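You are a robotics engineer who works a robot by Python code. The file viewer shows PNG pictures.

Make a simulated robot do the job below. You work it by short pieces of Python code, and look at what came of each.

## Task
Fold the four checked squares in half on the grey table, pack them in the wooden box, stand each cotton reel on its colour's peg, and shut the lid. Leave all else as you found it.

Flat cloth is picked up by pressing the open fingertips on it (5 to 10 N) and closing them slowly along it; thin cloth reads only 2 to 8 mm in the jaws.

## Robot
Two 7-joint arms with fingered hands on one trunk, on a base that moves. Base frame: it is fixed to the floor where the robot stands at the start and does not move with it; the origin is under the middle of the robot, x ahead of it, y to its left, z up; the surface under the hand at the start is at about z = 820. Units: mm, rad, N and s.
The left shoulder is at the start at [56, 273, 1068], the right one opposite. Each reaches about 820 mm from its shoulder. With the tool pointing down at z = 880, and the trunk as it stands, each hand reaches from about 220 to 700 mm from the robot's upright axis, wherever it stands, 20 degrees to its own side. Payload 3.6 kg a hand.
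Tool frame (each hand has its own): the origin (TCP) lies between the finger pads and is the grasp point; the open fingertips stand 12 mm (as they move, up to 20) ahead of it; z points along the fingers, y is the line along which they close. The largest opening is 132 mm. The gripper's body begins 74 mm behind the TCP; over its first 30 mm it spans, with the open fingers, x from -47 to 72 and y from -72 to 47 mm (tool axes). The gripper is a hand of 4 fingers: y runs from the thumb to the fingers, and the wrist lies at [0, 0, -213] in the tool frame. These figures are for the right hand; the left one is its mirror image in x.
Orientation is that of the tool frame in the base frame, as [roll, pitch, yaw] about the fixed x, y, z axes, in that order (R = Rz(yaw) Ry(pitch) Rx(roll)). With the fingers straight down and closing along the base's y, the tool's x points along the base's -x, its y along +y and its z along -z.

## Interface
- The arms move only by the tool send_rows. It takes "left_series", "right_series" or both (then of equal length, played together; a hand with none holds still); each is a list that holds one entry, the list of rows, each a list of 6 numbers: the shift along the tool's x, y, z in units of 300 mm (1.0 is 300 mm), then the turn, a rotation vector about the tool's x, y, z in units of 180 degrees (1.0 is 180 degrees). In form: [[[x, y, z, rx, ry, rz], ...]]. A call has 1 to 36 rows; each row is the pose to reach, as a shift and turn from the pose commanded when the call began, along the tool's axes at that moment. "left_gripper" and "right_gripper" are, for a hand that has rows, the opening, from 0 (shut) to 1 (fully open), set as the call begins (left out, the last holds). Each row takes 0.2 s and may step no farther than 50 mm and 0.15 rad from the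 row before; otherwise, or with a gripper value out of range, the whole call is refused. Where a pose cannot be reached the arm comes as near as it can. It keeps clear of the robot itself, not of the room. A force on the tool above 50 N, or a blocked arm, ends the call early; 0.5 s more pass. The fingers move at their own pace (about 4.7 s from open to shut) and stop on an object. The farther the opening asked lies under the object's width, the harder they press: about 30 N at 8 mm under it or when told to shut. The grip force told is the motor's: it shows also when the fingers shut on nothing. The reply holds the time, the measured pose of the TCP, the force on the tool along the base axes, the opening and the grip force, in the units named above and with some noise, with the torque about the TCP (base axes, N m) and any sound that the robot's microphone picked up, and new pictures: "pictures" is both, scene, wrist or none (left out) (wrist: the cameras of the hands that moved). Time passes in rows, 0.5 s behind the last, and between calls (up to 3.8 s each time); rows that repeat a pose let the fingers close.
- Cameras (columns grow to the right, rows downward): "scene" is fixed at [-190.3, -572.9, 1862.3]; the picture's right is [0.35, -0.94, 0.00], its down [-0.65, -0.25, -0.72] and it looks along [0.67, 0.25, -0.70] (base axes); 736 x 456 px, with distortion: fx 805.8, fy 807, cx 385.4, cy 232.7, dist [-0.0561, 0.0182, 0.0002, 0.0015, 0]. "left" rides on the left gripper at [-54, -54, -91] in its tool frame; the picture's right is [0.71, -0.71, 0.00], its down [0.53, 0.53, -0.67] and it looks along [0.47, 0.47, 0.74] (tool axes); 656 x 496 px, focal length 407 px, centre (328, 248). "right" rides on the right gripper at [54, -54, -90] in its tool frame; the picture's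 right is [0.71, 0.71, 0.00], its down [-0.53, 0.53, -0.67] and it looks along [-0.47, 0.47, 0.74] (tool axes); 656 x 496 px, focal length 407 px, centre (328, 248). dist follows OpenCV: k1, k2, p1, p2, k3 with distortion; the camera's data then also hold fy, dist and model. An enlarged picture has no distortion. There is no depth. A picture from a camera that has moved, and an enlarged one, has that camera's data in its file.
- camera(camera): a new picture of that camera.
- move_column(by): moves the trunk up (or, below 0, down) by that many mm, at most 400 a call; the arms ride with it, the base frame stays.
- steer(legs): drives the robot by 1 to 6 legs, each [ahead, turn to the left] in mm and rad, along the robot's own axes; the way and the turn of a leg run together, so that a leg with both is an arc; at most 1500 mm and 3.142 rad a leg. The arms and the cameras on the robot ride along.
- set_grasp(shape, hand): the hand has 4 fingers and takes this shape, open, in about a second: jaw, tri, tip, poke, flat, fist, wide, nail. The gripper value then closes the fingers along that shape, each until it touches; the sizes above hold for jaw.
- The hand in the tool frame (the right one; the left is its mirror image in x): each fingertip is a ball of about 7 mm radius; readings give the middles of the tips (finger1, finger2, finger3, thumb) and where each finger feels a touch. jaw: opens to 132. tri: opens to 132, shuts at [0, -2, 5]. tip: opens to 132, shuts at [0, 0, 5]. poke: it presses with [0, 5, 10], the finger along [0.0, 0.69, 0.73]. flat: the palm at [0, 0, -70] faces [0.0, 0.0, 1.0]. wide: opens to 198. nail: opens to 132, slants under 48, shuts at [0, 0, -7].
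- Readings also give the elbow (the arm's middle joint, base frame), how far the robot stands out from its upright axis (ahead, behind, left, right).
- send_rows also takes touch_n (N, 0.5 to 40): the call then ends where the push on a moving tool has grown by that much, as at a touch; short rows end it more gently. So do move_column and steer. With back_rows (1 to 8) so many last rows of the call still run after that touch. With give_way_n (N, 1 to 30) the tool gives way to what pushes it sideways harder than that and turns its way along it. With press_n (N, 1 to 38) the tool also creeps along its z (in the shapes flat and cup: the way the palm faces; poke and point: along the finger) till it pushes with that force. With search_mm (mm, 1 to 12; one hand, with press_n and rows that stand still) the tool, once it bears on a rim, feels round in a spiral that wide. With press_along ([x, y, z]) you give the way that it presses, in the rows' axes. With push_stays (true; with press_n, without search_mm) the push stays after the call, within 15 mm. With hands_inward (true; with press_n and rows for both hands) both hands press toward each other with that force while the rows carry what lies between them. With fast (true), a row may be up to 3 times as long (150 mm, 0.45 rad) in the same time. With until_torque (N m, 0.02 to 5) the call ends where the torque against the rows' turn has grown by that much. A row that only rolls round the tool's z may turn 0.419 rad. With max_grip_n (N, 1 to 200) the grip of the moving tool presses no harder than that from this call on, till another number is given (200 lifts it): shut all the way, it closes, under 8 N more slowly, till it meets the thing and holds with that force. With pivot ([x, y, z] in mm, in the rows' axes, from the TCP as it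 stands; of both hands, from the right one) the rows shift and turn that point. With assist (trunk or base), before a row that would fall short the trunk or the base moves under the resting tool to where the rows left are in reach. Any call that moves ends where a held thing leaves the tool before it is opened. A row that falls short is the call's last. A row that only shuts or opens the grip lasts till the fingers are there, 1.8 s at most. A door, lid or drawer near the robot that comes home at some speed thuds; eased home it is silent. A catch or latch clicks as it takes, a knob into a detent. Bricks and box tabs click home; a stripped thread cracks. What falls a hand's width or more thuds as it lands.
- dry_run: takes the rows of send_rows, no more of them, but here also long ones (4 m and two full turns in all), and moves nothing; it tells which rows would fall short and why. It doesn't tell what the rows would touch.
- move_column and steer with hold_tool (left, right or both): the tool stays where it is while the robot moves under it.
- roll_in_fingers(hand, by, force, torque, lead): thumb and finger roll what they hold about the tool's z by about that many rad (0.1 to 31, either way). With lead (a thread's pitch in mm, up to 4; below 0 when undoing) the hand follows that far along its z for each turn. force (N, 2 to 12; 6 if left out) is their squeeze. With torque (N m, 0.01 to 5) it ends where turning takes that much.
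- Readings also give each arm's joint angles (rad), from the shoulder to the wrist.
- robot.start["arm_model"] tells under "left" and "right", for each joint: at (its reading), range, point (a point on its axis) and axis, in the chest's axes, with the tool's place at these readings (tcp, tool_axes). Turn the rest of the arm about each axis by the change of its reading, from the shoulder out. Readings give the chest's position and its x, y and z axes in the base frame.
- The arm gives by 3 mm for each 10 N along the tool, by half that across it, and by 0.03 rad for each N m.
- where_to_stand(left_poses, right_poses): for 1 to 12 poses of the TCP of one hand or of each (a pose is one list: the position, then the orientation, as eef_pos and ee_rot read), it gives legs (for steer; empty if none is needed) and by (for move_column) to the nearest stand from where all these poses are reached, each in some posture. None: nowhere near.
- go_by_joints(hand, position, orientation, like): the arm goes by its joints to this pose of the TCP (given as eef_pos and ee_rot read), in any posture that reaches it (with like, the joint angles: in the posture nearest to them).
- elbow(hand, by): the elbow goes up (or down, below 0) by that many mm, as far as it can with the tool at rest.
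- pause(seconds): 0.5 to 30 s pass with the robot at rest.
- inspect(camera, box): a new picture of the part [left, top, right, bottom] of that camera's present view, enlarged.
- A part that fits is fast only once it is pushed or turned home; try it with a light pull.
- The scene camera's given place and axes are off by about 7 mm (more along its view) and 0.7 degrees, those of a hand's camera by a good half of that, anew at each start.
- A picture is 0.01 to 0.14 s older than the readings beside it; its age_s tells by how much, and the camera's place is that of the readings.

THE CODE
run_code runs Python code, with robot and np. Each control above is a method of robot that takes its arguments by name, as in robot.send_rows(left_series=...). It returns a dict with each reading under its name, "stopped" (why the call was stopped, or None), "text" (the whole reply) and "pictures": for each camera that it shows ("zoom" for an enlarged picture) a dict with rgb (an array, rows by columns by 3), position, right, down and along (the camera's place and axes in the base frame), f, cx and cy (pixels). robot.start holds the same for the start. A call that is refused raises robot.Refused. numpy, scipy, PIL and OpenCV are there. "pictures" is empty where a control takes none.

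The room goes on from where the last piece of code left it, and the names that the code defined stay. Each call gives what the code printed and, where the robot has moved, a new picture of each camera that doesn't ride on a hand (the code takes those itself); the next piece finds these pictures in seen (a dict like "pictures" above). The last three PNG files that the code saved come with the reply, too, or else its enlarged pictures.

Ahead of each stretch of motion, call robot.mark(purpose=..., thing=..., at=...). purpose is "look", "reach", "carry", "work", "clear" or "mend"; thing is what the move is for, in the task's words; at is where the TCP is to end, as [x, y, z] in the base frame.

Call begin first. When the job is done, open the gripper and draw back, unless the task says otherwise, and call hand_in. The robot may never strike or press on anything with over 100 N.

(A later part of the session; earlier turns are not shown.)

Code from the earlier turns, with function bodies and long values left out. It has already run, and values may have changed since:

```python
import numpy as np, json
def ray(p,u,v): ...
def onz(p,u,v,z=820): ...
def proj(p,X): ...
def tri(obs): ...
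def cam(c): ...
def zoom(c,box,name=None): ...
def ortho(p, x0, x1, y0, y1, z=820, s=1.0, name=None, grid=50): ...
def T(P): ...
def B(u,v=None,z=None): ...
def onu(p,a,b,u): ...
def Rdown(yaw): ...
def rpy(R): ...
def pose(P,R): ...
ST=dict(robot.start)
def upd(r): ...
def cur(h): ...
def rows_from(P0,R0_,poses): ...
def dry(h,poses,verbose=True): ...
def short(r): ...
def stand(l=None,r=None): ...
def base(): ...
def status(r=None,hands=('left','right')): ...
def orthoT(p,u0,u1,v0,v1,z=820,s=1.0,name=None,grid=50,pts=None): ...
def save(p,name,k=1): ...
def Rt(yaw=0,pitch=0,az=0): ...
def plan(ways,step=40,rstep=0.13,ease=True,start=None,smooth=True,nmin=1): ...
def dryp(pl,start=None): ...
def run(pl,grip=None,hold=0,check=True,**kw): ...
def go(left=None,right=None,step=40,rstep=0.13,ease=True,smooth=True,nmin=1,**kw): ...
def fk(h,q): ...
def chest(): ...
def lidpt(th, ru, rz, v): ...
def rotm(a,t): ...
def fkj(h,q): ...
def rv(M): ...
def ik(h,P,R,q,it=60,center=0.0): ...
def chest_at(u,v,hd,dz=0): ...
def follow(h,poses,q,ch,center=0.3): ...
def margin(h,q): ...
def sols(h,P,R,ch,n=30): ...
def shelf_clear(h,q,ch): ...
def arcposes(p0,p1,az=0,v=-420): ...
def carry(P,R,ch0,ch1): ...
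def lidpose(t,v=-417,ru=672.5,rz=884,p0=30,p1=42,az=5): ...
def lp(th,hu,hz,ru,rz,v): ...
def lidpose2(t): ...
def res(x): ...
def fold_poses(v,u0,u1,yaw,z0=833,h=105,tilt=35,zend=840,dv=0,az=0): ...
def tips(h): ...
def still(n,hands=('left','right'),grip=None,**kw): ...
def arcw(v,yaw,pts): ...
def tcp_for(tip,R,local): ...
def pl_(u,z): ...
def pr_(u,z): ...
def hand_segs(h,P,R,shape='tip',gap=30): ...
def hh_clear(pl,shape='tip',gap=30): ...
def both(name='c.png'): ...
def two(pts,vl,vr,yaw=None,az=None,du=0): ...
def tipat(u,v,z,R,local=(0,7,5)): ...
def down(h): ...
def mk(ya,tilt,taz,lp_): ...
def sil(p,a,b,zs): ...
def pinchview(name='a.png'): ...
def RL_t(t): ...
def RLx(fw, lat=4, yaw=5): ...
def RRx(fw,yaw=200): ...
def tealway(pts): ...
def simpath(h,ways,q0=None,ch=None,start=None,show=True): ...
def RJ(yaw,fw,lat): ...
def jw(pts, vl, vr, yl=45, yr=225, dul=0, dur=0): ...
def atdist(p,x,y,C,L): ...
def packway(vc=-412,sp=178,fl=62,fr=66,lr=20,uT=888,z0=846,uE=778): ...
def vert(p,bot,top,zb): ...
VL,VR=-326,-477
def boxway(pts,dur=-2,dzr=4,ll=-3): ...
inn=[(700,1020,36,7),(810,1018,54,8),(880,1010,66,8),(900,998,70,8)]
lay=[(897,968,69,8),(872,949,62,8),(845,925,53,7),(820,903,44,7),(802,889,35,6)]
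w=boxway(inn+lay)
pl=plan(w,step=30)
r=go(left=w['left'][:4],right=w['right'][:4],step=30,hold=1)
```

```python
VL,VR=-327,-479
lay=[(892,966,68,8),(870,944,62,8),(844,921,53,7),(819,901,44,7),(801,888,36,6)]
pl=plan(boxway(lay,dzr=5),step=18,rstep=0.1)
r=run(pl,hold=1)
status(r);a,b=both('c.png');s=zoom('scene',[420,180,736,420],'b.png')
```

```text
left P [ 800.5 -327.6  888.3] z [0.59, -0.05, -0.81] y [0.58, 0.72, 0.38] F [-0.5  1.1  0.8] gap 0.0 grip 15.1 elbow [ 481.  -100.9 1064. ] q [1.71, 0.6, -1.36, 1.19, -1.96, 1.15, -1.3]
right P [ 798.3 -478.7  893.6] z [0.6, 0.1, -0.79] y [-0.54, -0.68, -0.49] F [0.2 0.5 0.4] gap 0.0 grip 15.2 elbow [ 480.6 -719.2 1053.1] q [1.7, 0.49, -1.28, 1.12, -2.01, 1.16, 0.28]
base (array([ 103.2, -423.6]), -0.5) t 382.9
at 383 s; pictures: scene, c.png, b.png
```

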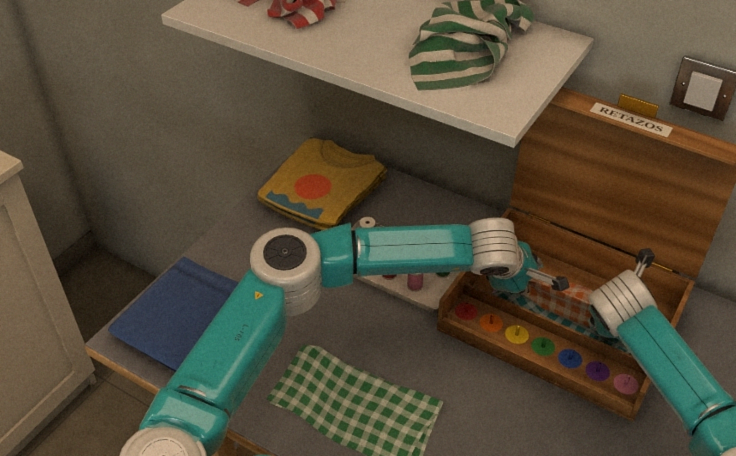

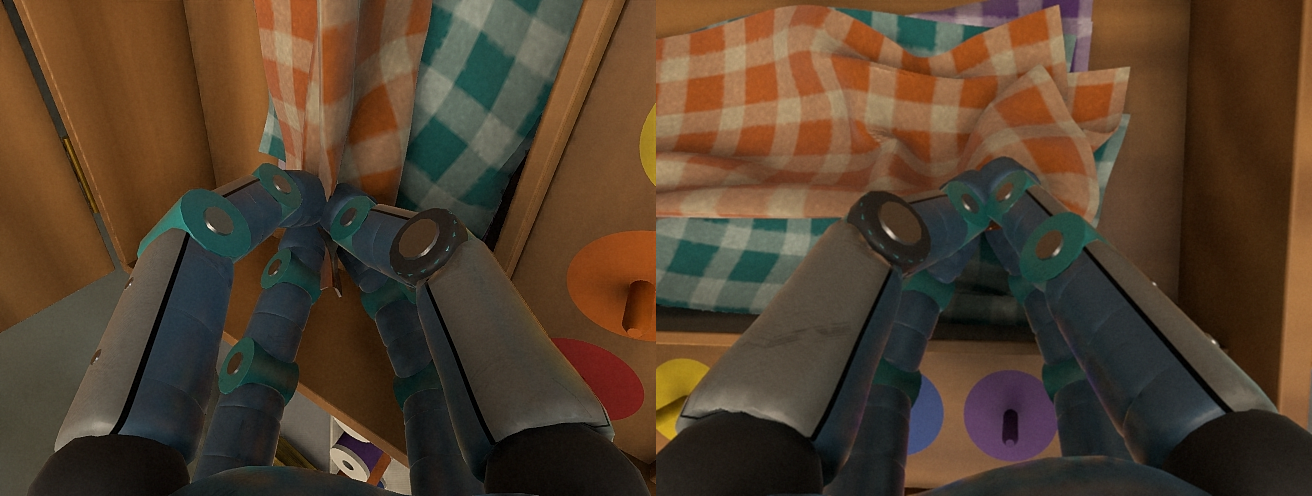

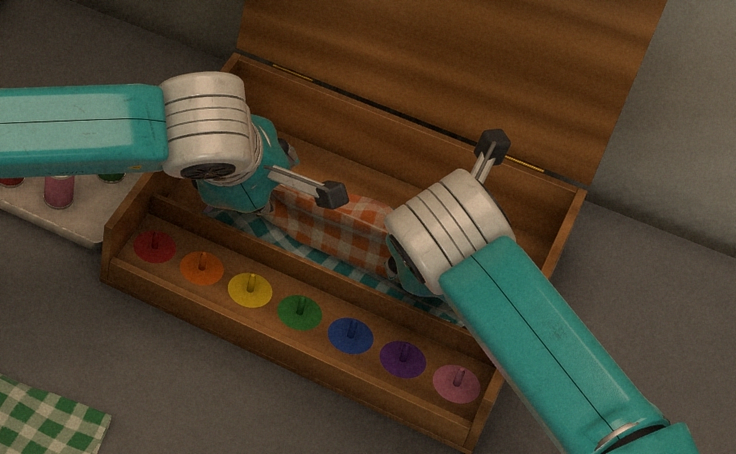

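```python
save(zoom('right',[150,0,520,280]),'a.png',1.5);save(zoom('left',[220,0,480,330]),'b.png',1.3)
save(orthoT(b,740,920,-560,-300,855,3.5,grid=20),'c.png')
```

```text
at 385 s; pictures: a.png, b.png, c.png
```

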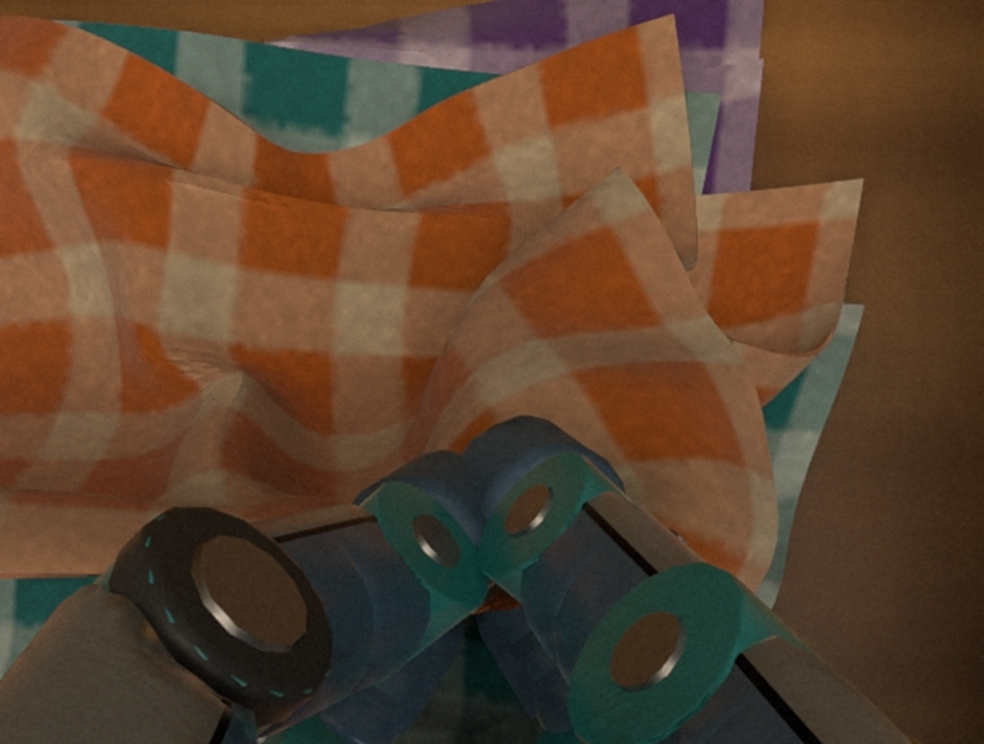

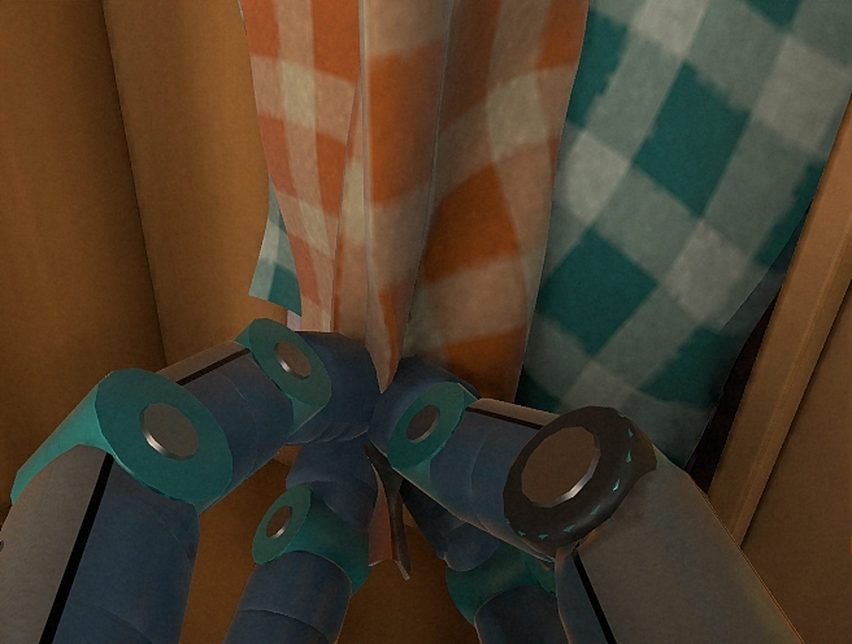

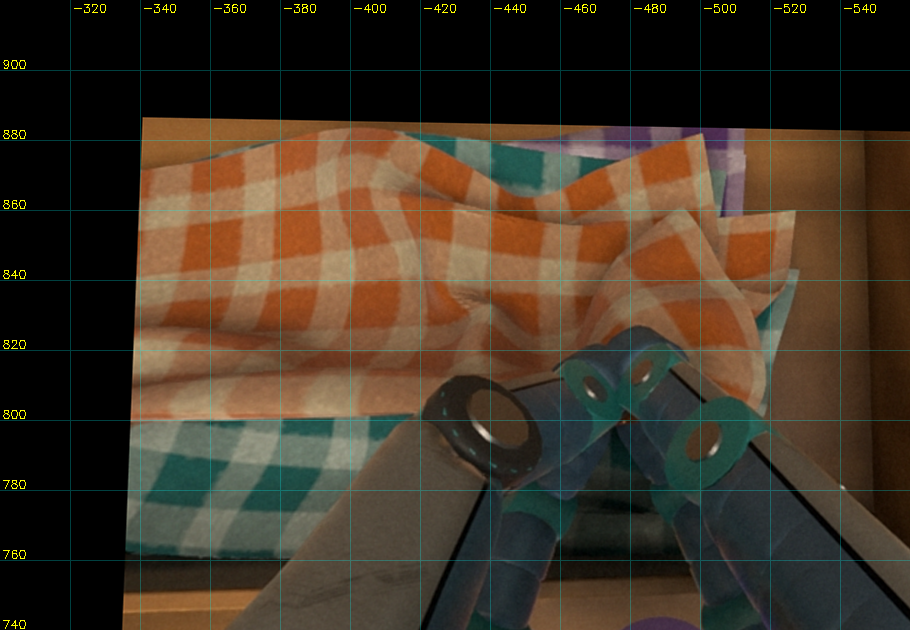

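```python
robot.mark(purpose='mend',thing='orange checked square',at=B(505,-405,842).tolist())
def tw(pts): return dict(left=[(B(u,vl,z),RJ(45,f,ll)) for u,vl,z,f,ll,lr in pts],right=[(B(u-1,vl-153,z+2),RJ(225,f,lr)) for u,vl,z,f,ll,lr in pts])
out_=[(803,-327,950,40,-3,6),(775,-330,1005,40,-4,4),(705,-360,1018,34,-6,-2),(650,-398,1005,32,-8,-6)]
pl=plan(tw(out_),step=30);print(hh_clear(pl,'jaw',0))
q,o=simpath('left',tw(out_)['left'],show=False);print('shelf',[round(x[2]) for x in o])
r=run(pl,hold=1);status(r);a,b=both('c.png');s=zoom('scene',[440,240,736,456],'b.png')
```

```text
-8.8
shelf [52, 29, 37, 82]
left P [ 651.1 -397.5 1004.7] z [0.53, -0.14, -0.84] y [0.62, 0.73, 0.28] F [-0.6  1.   0.7] gap 0.0 grip 14.7 elbow [ 462.4  -93.1 1140. ] q [1.92, 0.7, -1.22, 1.64, -1.76, 1.45, -0.95]
right P [ 649.7 -552.  1006.8] z [0.52, -0.1, -0.85] y [-0.62, -0.72, -0.3] F [0.3 0.4 0.6] gap 0.0 grip 15.1 elbow [ 442.7 -801.1 1144.1] q [1.9, 0.84, -1.23, 1.74, -1.77, 1.64, 0.49]
base (array([ 103.2, -423.6]), -0.5) t 387.4
at 388 s; pictures: scene, c.png, b.png
```

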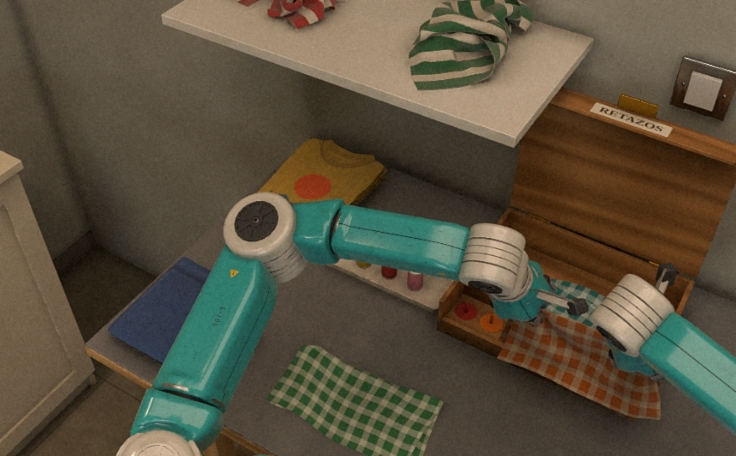

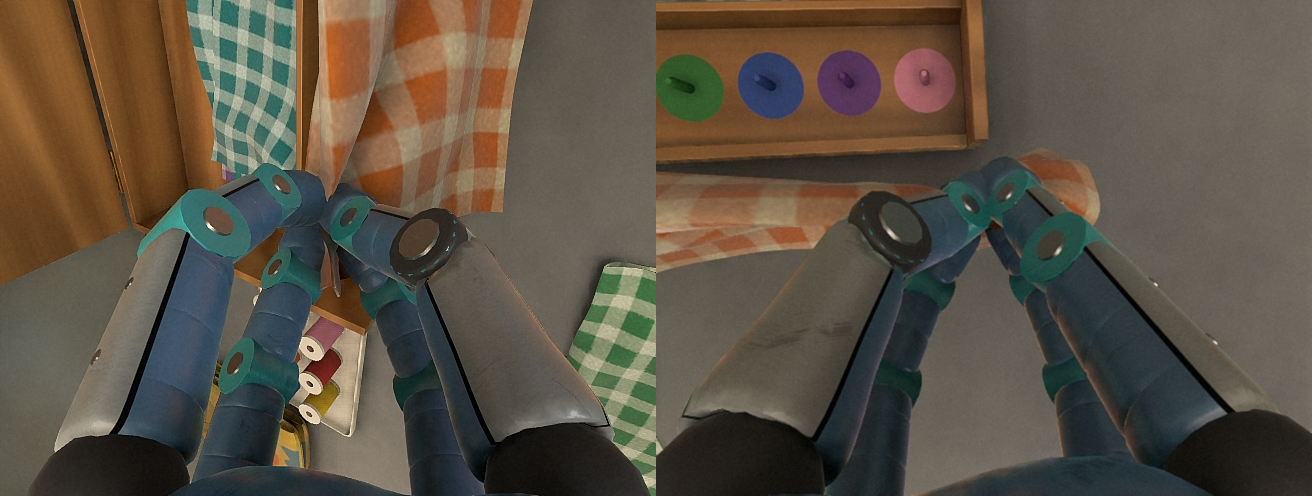

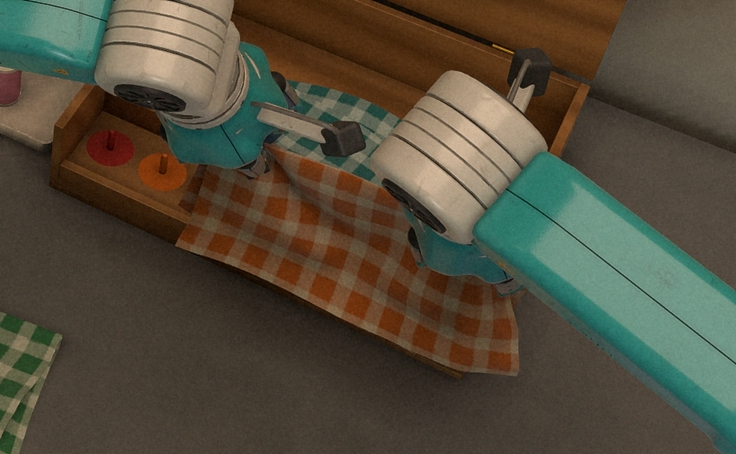

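```python
dn=[(648,-405,972,42,-8,-6),(620,-407,942,44,-8,-6),(585,-408,912,42,-7,-5),(547,-409,880,36,-6,-3),(512,-410,855,30,-5,0),(492,-410,846,26,-4,2)]
pl=plan(tw(dn),step=22,rstep=0.1);print(hh_clear(pl,'jaw',0))
r=run(pl,hold=1);status(r);a,b=both('c.png')
```

```text
-9.1
left P [ 491.7 -409.8  846. ] z [0.44, -0.06, -0.9] y [0.65, 0.71, 0.27] F [-0.6  1.1  0.7] gap 0.0 grip 15.1 elbow [ 482.  -122.1 1077. ] q [1.76, 0.55, -1.37, 2.16, -1.93, 1.55, -0.36]
right P [ 491.1 -562.1  847.8] z [0.44, 0.04, -0.9] y [-0.63, -0.7, -0.34] F [0.6 0.1 0.6] gap 0.0 grip 14.2 elbow [ 438.6 -854.9 1066.1] q [1.6, 0.94, -1.3, 2.44, -1.95, 1.56, 1.06]
base (array([ 103.2, -423.6]), -0.4) t 392.2
at 392 s; pictures: scene, c.png
```

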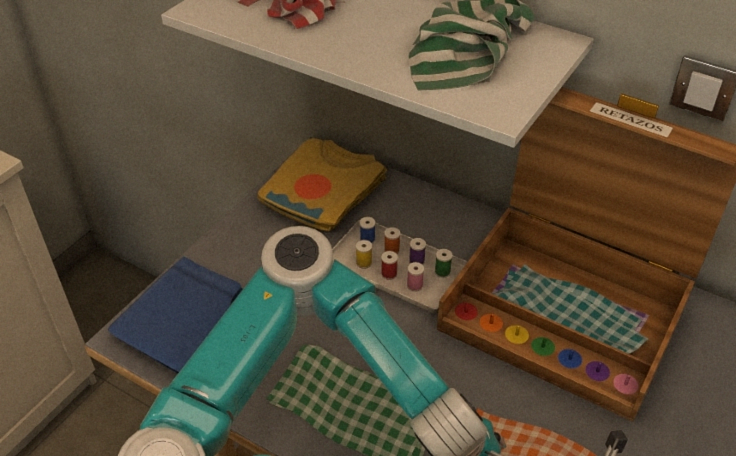

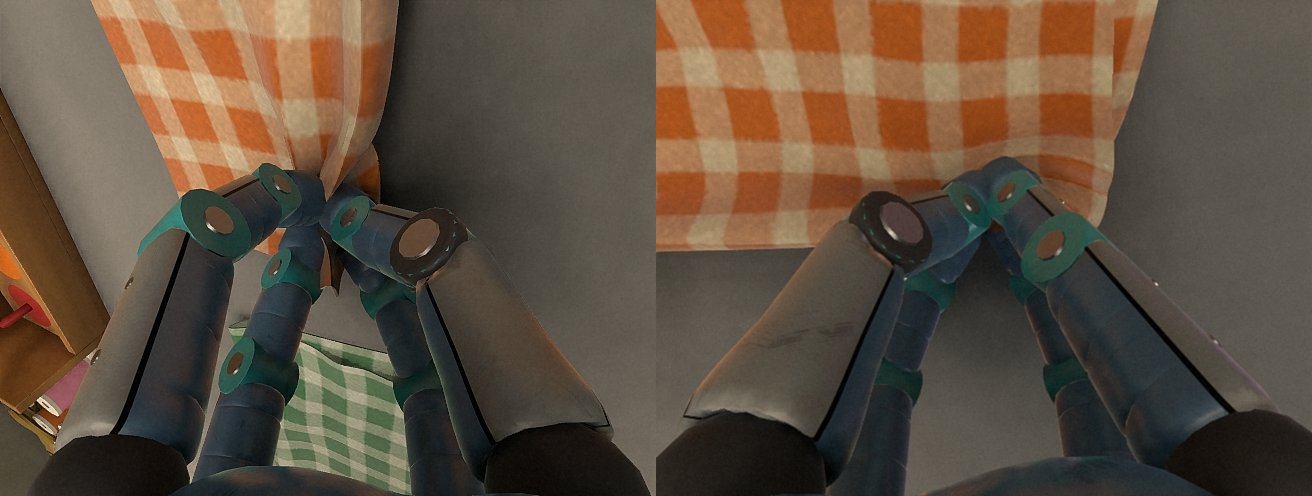

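```python
robot.mark(purpose='mend',thing='orange checked square',at=B(485,-410,890).tolist())
r=go(**tw([(488,-410,849,24,-4,2),(479,-410,854,20,-4,3),(470,-410,860,16,-4,3)]),step=5,grip=48)
r=go(left=[(B(468,-408,878),RJ(45,8,-4)),(B(482,-404,895),RJ(45,0,-3))],right=[(B(468,-567,878),RJ(225,8,3)),(B(482,-572,895),RJ(225,0,3))],step=14)
status(r);a0,b0=both('c.png')
im=np.hstack([orthoT(a0,420,640,-520,-320,830,3,grid=20),orthoT(b0,420,640,-660,-460,830,3,grid=20)]);save(im,'a.png')
save(zoom('left',[120,0,420,300]),'b.png',1.3)
```

```text
left P [ 481.5 -404.9  895.1] z [-0.0, -0.06, -1.0] y [0.71, 0.71, -0.04] F [-0.2  0.2  0.4] gap 49.4 grip 0.1 elbow [ 478.9 -105.4 1081. ] q [1.74, 0.6, -1.17, 1.88, -1.4, 1.6, -0.69]
right P [ 481.  -572.3  895.2] z [-0.01, 0.05, -1.0] y [-0.7, -0.71, -0.03] F [0.2 0.  0.4] gap 48.6 grip 0.1 elbow [ 428.6 -866.8 1084.1] q [1.63, 1.0, -1.13, 2.13, -1.33, 1.59, 0.7]
base (array([ 103.1, -423.7]), -0.4) t 395.3
at 395 s; pictures: scene, c.png, a.png, b.png
```

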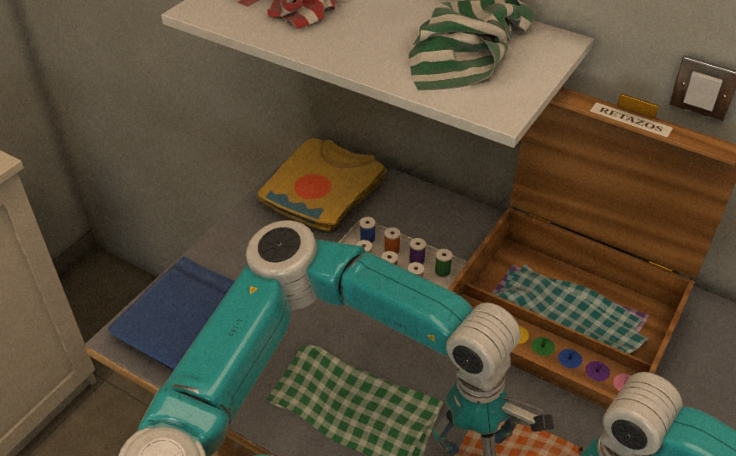

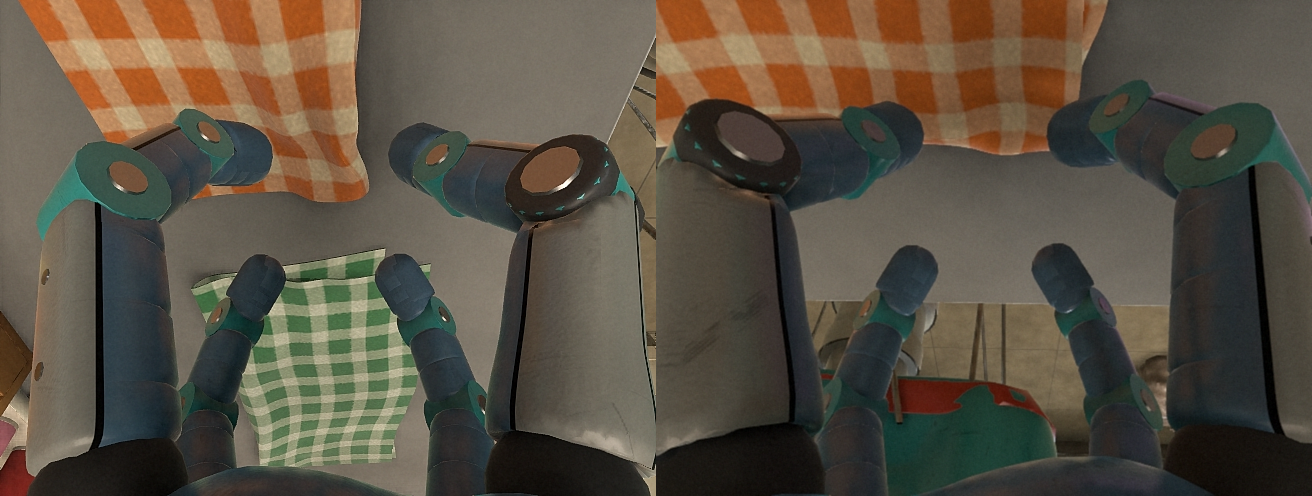

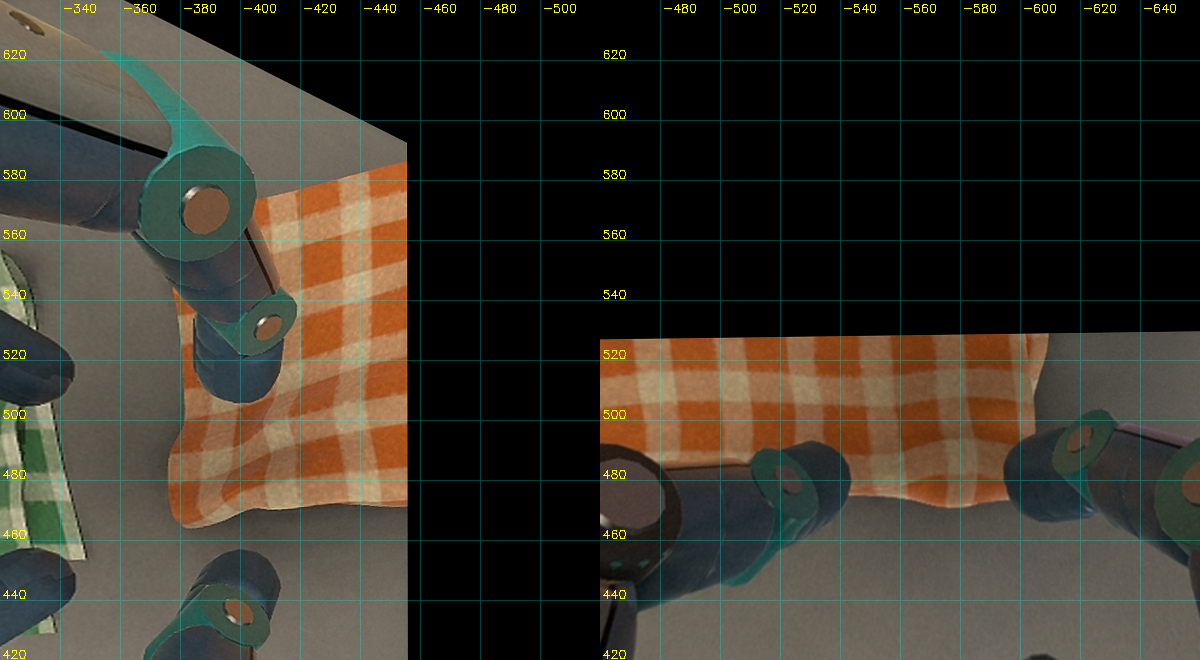

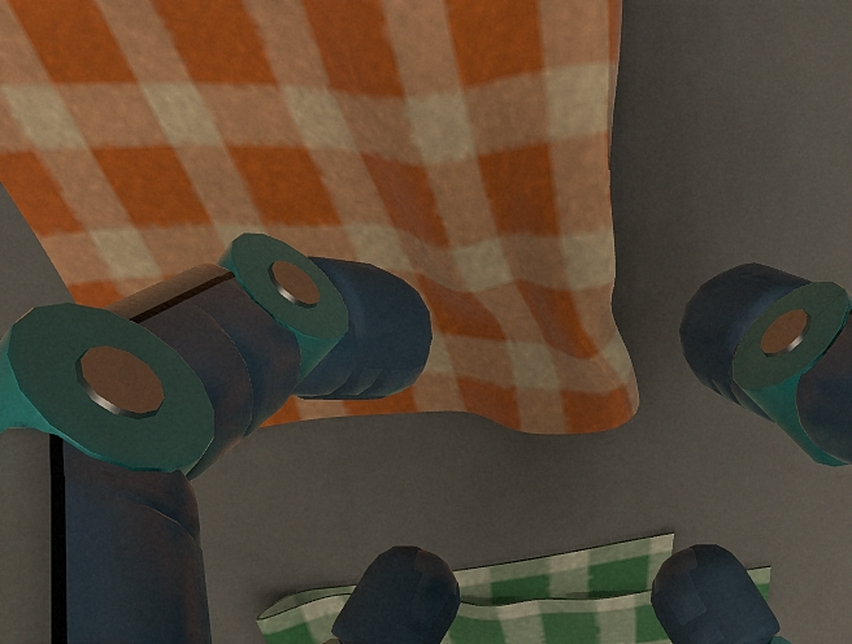

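```python
robot.mark(purpose='reach',thing='orange checked square',at=B(485,-409,846).tolist())
RLp=RJ(45,0,-2);RRp=RJ(225,0,2)
r=go(left=[(B(485,-409,865),RLp),(B(485,-409,846),RLp)],right=[(B(486,-575,862),RRp),(B(486,-575,839),RRp)],step=14,grip=52,hold=1)
status(r);a,b=both('c.png')
print('L corner',T(tri([(a0,366,190),(a,366,190)])[0]) if False else '')
```

```text
left P [ 485.4 -408.4  846. ] z [0.0, -0.03, -1.0] y [0.7, 0.71, -0.02] F [-0.1  0.6  0.4] gap 53.2 grip 0.0 elbow [ 483.2 -112.6 1055. ] q [1.68, 0.56, -1.25, 1.87, -1.49, 1.55, -0.68]
right P [ 486.5 -574.5  838.8] z [0.0, 0.03, -1.0] y [-0.71, -0.71, -0.03] F [0.4 0.3 0.5] gap 51.7 grip 0.0 elbow [ 432.5 -866.3 1057.1] q [1.55, 0.97, -1.23, 2.14, -1.48, 1.52, 0.71]
base (array([ 103.2, -423.6]), -0.4) t 397.0
L corner
at 397 s; pictures: scene, c.png
```

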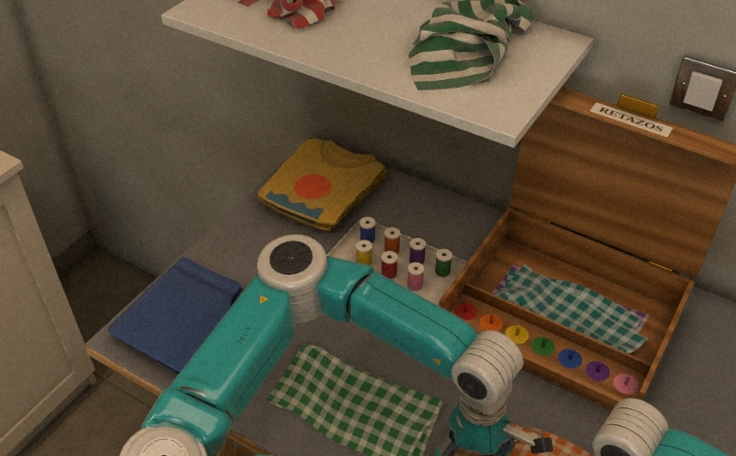

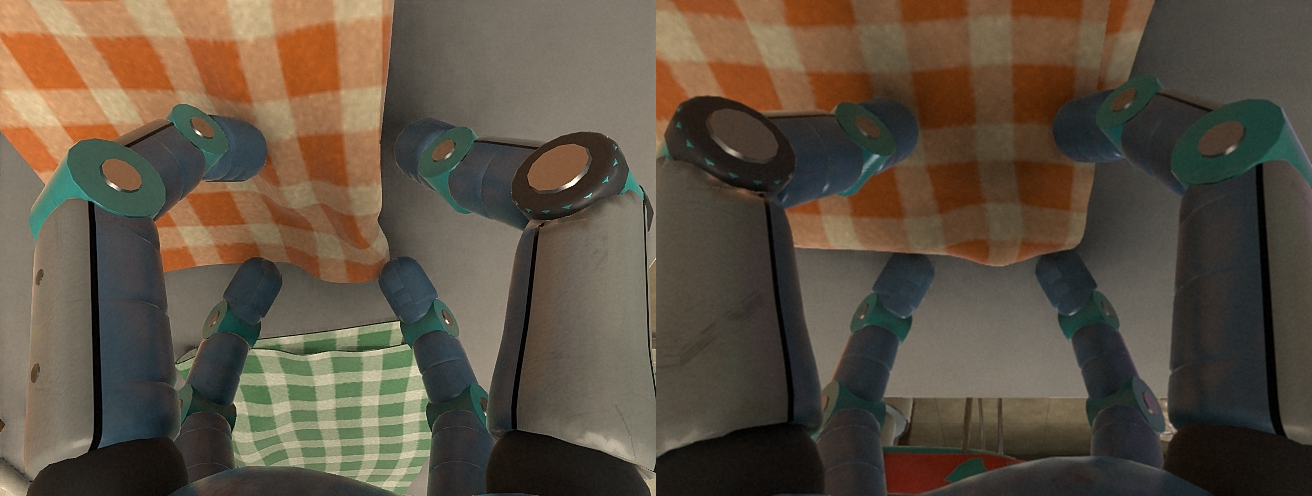

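```python
for nm,o in [('R bump',[(b0,349,155),(b,344,266)]),('L corner',[(a0,364,197),(a,378,279)]),('L band2',[(a0,343,122),(a,358,135)]),('L band1 light',[(a0,320,125),(a,300,150)])]:
    X,e=tri(o);print(nm,T(X),e)
save(np.hstack([a0['rgb'][:300,150:450],a['rgb'][:300,150:450]]),'a.png',2.2)
```

```text
R bump [ 478.6 -578.7  843.9] [0.9, 0.9]
L corner [ 467.4 -381.9  836.1] [0.9, 0.9]
L band2 [ 464.2 -328.1  610. ] [4.2, 4.2]
L band1 light [ 493.2 -387.3  758.5] [7.4, 7.4]
at 397 s; pictures: a.png
```

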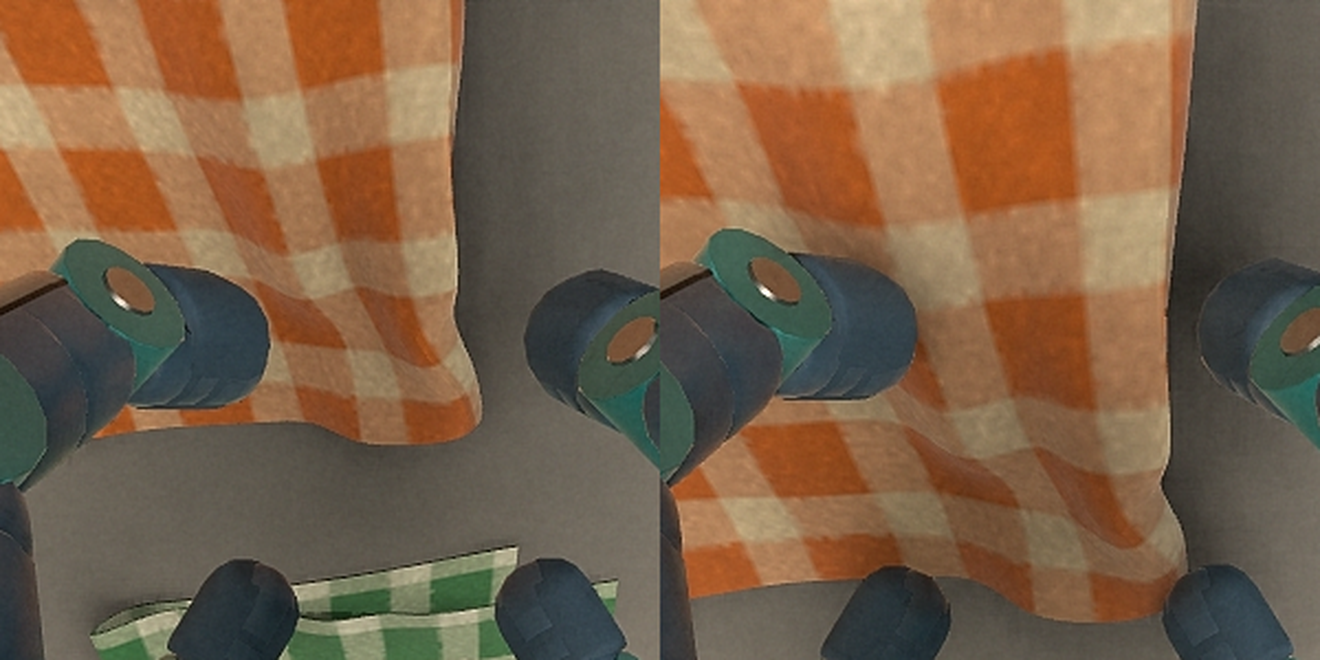

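```python
print(T(tri([(a0,343,122),(a,357,200)])[0]))
r=go(left=[(B(484,-409,845),RLp)],right=[(B(486,-575,839),RRp)],nmin=3,grip=0,hold=8,max_grip_n=15)
status(r);print(ST['left_fingertips'],ST['right_fingertips']);pinchview();both('c.png')
```

```text
[ 477.  -417.2  839.6]
left P [ 483.7 -408.8  845.1] z [-0.01, -0.03, -1.0] y [0.71, 0.7, -0.03] F [-0.1  0.4  0.3] gap 0.0 grip 15.5 elbow [ 483.1 -112.7 1053.8] q [1.68, 0.56, -1.25, 1.87, -1.49, 1.55, -0.69]
right P [ 484.8 -575.3  841.8] z [0.0, 0.03, -1.0] y [-0.71, -0.71, -0.02] F [-2.  -0.5  7.5] gap 0.0 grip 15.0 elbow [ 431.6 -867.1 1058.9] q [1.56, 0.98, -1.23, 2.15, -1.47, 1.52, 0.71]
base (array([ 103.2, -423.6]), -0.4) t 399.7
[[-6.9, -0.3, 8.2], [-0.4, 7.8, 9.6], [8.1, 0.3, 10.6], [-0.1, -8.0, 6.9]] [[6.1, 0.4, 8.8], [0.2, 6.9, 9.9], [-8.9, 0.3, 7.7], [0.1, -6.0, 7.5]]
at 400 s; pictures: scene, a.png, c.png
```

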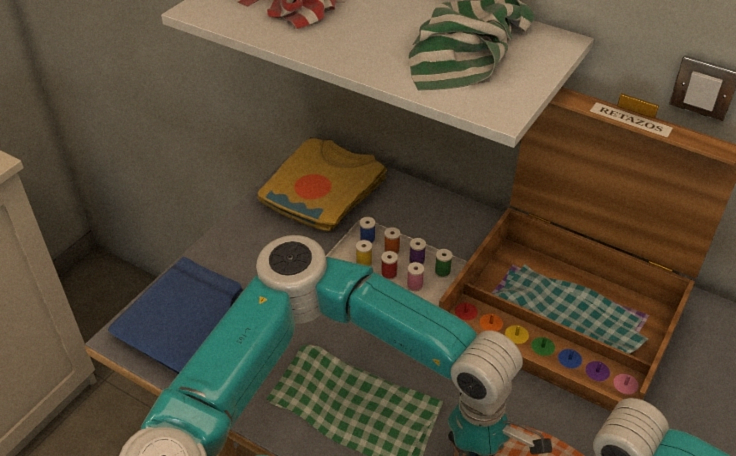

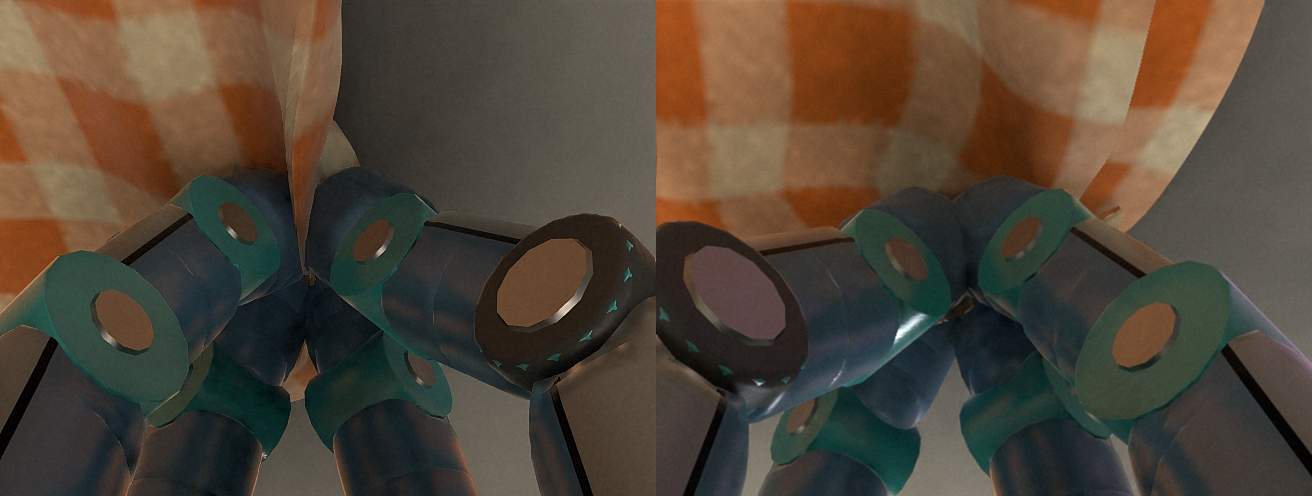

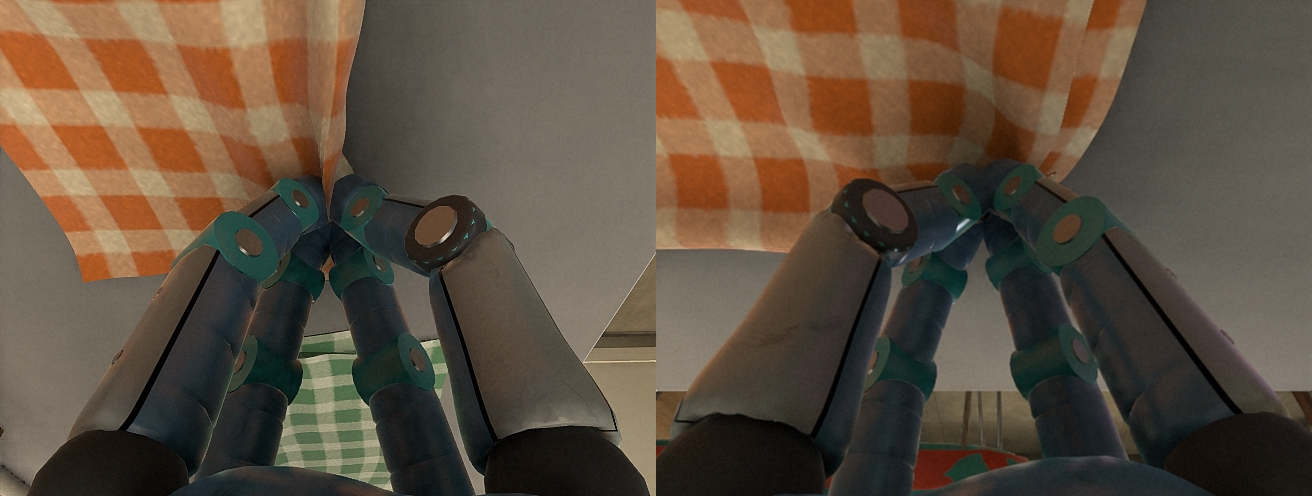

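```python
VL,VR=-320,-485
robot.mark(purpose='carry',thing='orange checked square',at=B(730,VL,1020).tolist())
pts=[(492,-405,905,2),(520,-390,975,9),(590,-355,1012,20),(730,VL,1020,38)]
w=dict(left=[(B(u,v,z),RJ(45,f,-2)) for u,v,z,f in pts],right=[(B(u,v-165.5,z+(-3 if z<950 else 2)),RJ(225,f,3)) for u,v,z,f in pts])
q,o=simpath('left',w['left'],show=False);print('shelf',[round(x[2]) for x in o])
pl=plan(w,step=30);print(hh_clear(pl,'jaw',0))
r=run(pl,hold=1);status(r);a,b=both('c.png');s=zoom('scene',[420,180,736,420],'b.png')
```

```text
shelf [192, 180, 132, 49]
7.3
left P [ 729.2 -318.5 1020.6] z [0.62, -0.03, -0.78] y [0.56, 0.72, 0.42] F [-0.4  1.2  0.7] gap 0.0 grip 15.2 elbow [ 459.2  -64.2 1128. ] q [1.86, 0.78, -1.21, 1.5, -1.88, 1.44, -1.21]
right P [ 731.9 -484.6 1018.1] z [0.61, 0.05, -0.79] y [-0.55, -0.69, -0.47] F [0.5 0.4 0.5] gap 0.0 grip 15.0 elbow [ 462.  -743.9 1133.2] q [1.91, 0.65, -1.25, 1.37, -1.86, 1.41, 0.37]
base (array([ 103.1, -423.7]), -0.5) t 403.7
at 404 s; pictures: scene, c.png, b.png
```

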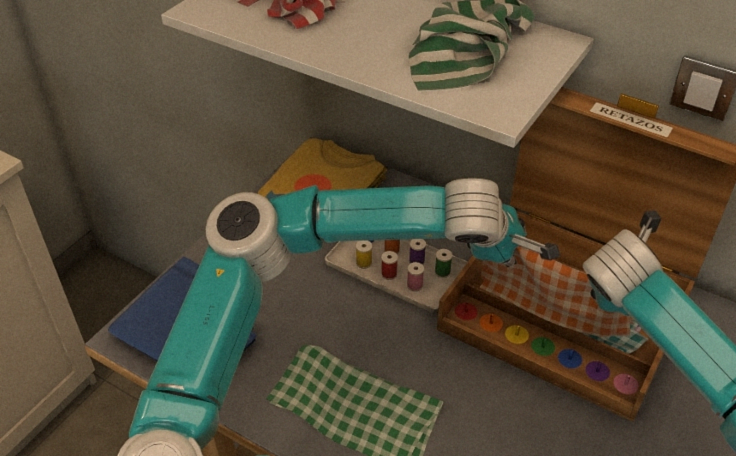

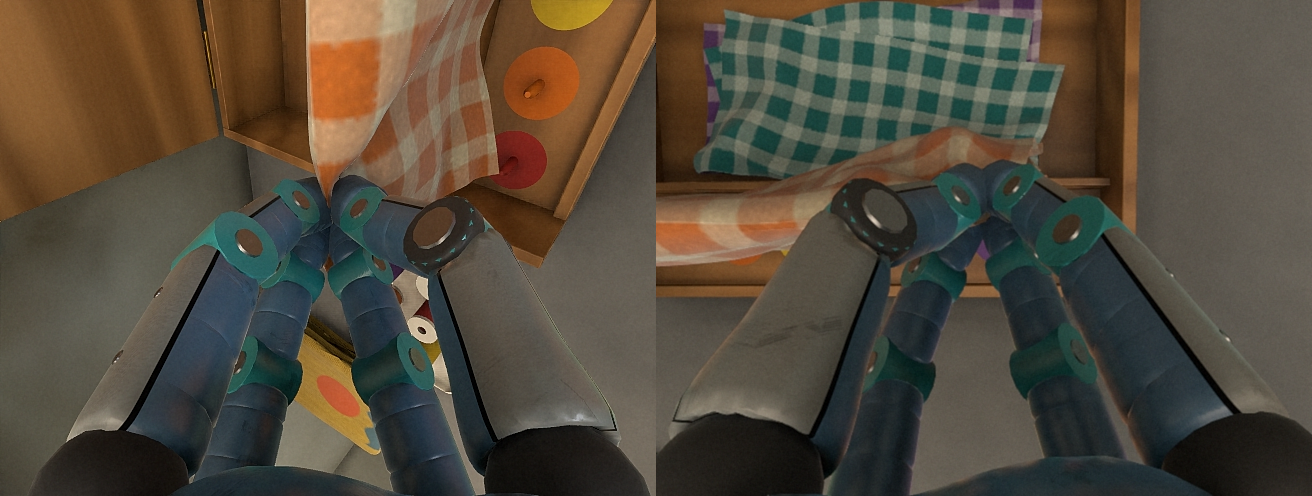

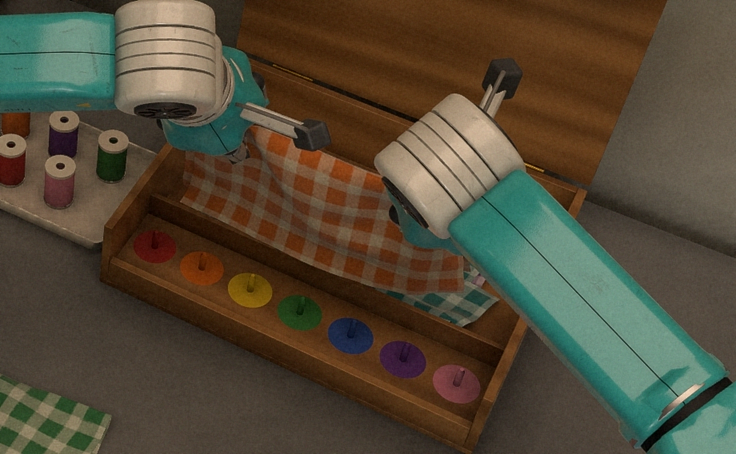

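```python
VL,VR=-322,-487
robot.mark(purpose='carry',thing='orange checked square',at=B(815,VL,890).tolist())
inn=[(810,1018,52,4),(875,1010,62,4),(895,997,66,4)]
lay=[(889,968,65,4),(868,944,59,4),(845,920,51,4),(826,901,43,4),(813,890,37,4)]
w=boxway(inn+lay,dur=-1,dzr=3,ll=-2)
q,o=simpath('left',w['left'],show=False);print('shelf',[round(x[2]) for x in o])
r=go(left=w['left'][:3],right=w['right'][:3],step=28)
a,b=both('a.png')
r=go(left=w['left'][3:],right=w['right'][3:],step=18,rstep=0.1,hold=1)
status(r);a,b=both('c.png');s=zoom('scene',[420,180,736,420],'b.png')
```

```text
shelf [36, 36, 74, 85, 100, 104, 102, 99]
left P [ 812.6 -321.7  889.5] z [0.6, -0.03, -0.8] y [0.57, 0.71, 0.4] F [-0.2  1.3  0.5] gap 0.0 grip 14.9 elbow [ 483.2 -106.5 1055. ] q [1.68, 0.58, -1.31, 1.13, -2.0, 1.18, -1.35]
right P [ 810.7 -486.4  892.7] z [0.61, 0.06, -0.79] y [-0.54, -0.69, -0.48] F [0.6 0.4 0.7] gap 0.0 grip 14.8 elbow [ 481.2 -710.8 1055.9] q [1.72, 0.47, -1.31, 1.05, -2.0, 1.15, 0.24]
base (array([ 103.2, -423.6]), -0.5) t 409.4
at 410 s; pictures: scene, a.png, c.png, b.png
```

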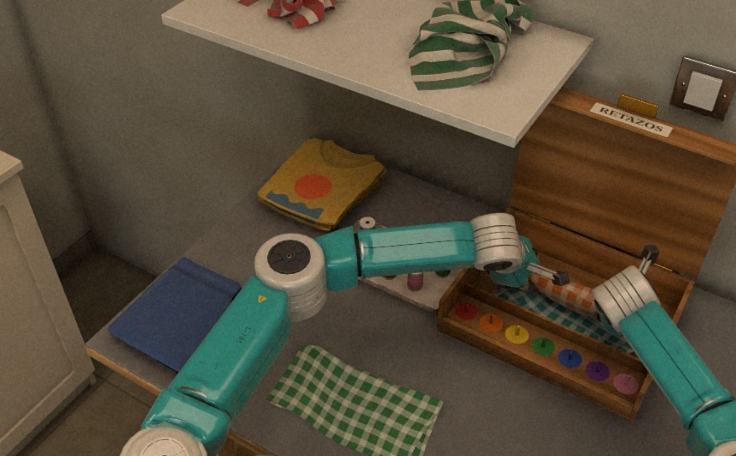

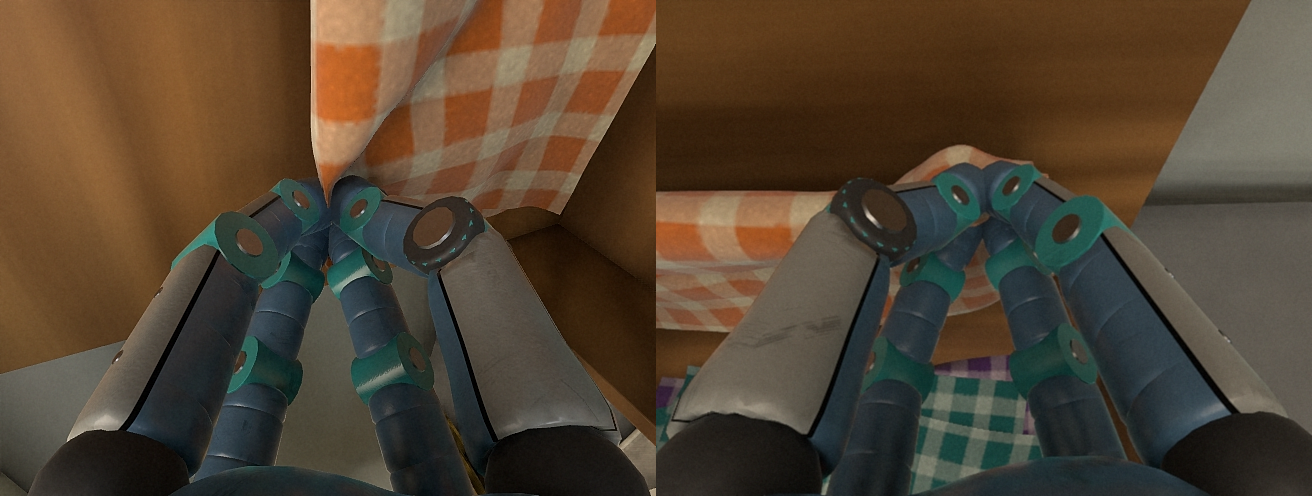

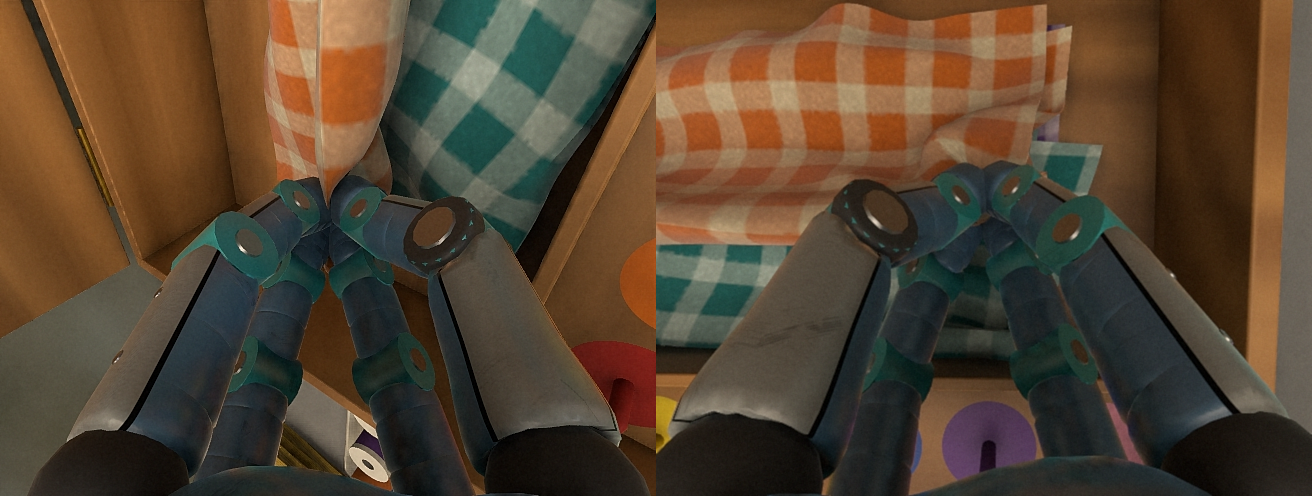

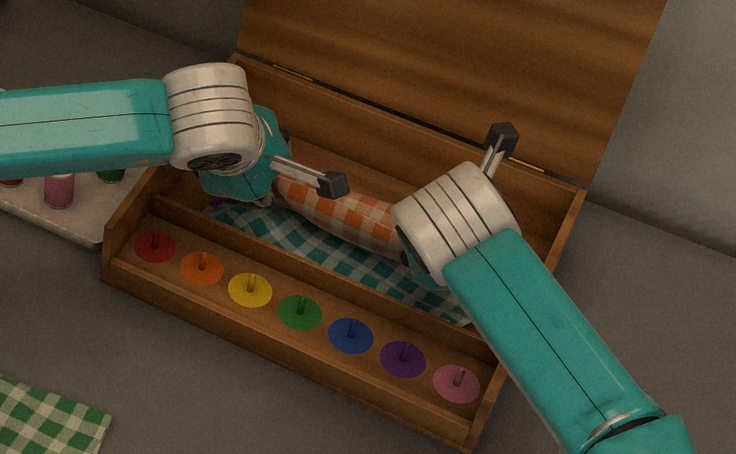

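```python
save(zoom('right',[0,0,440,260]),'a.png',1.6);save(zoom('left',[220,0,440,230]),'b.png',1.3)
save(orthoT(b,740,920,-560,-300,860,3.5,grid=20),'c.png')
```

```text
at 410 s; pictures: a.png, b.png, c.png
```

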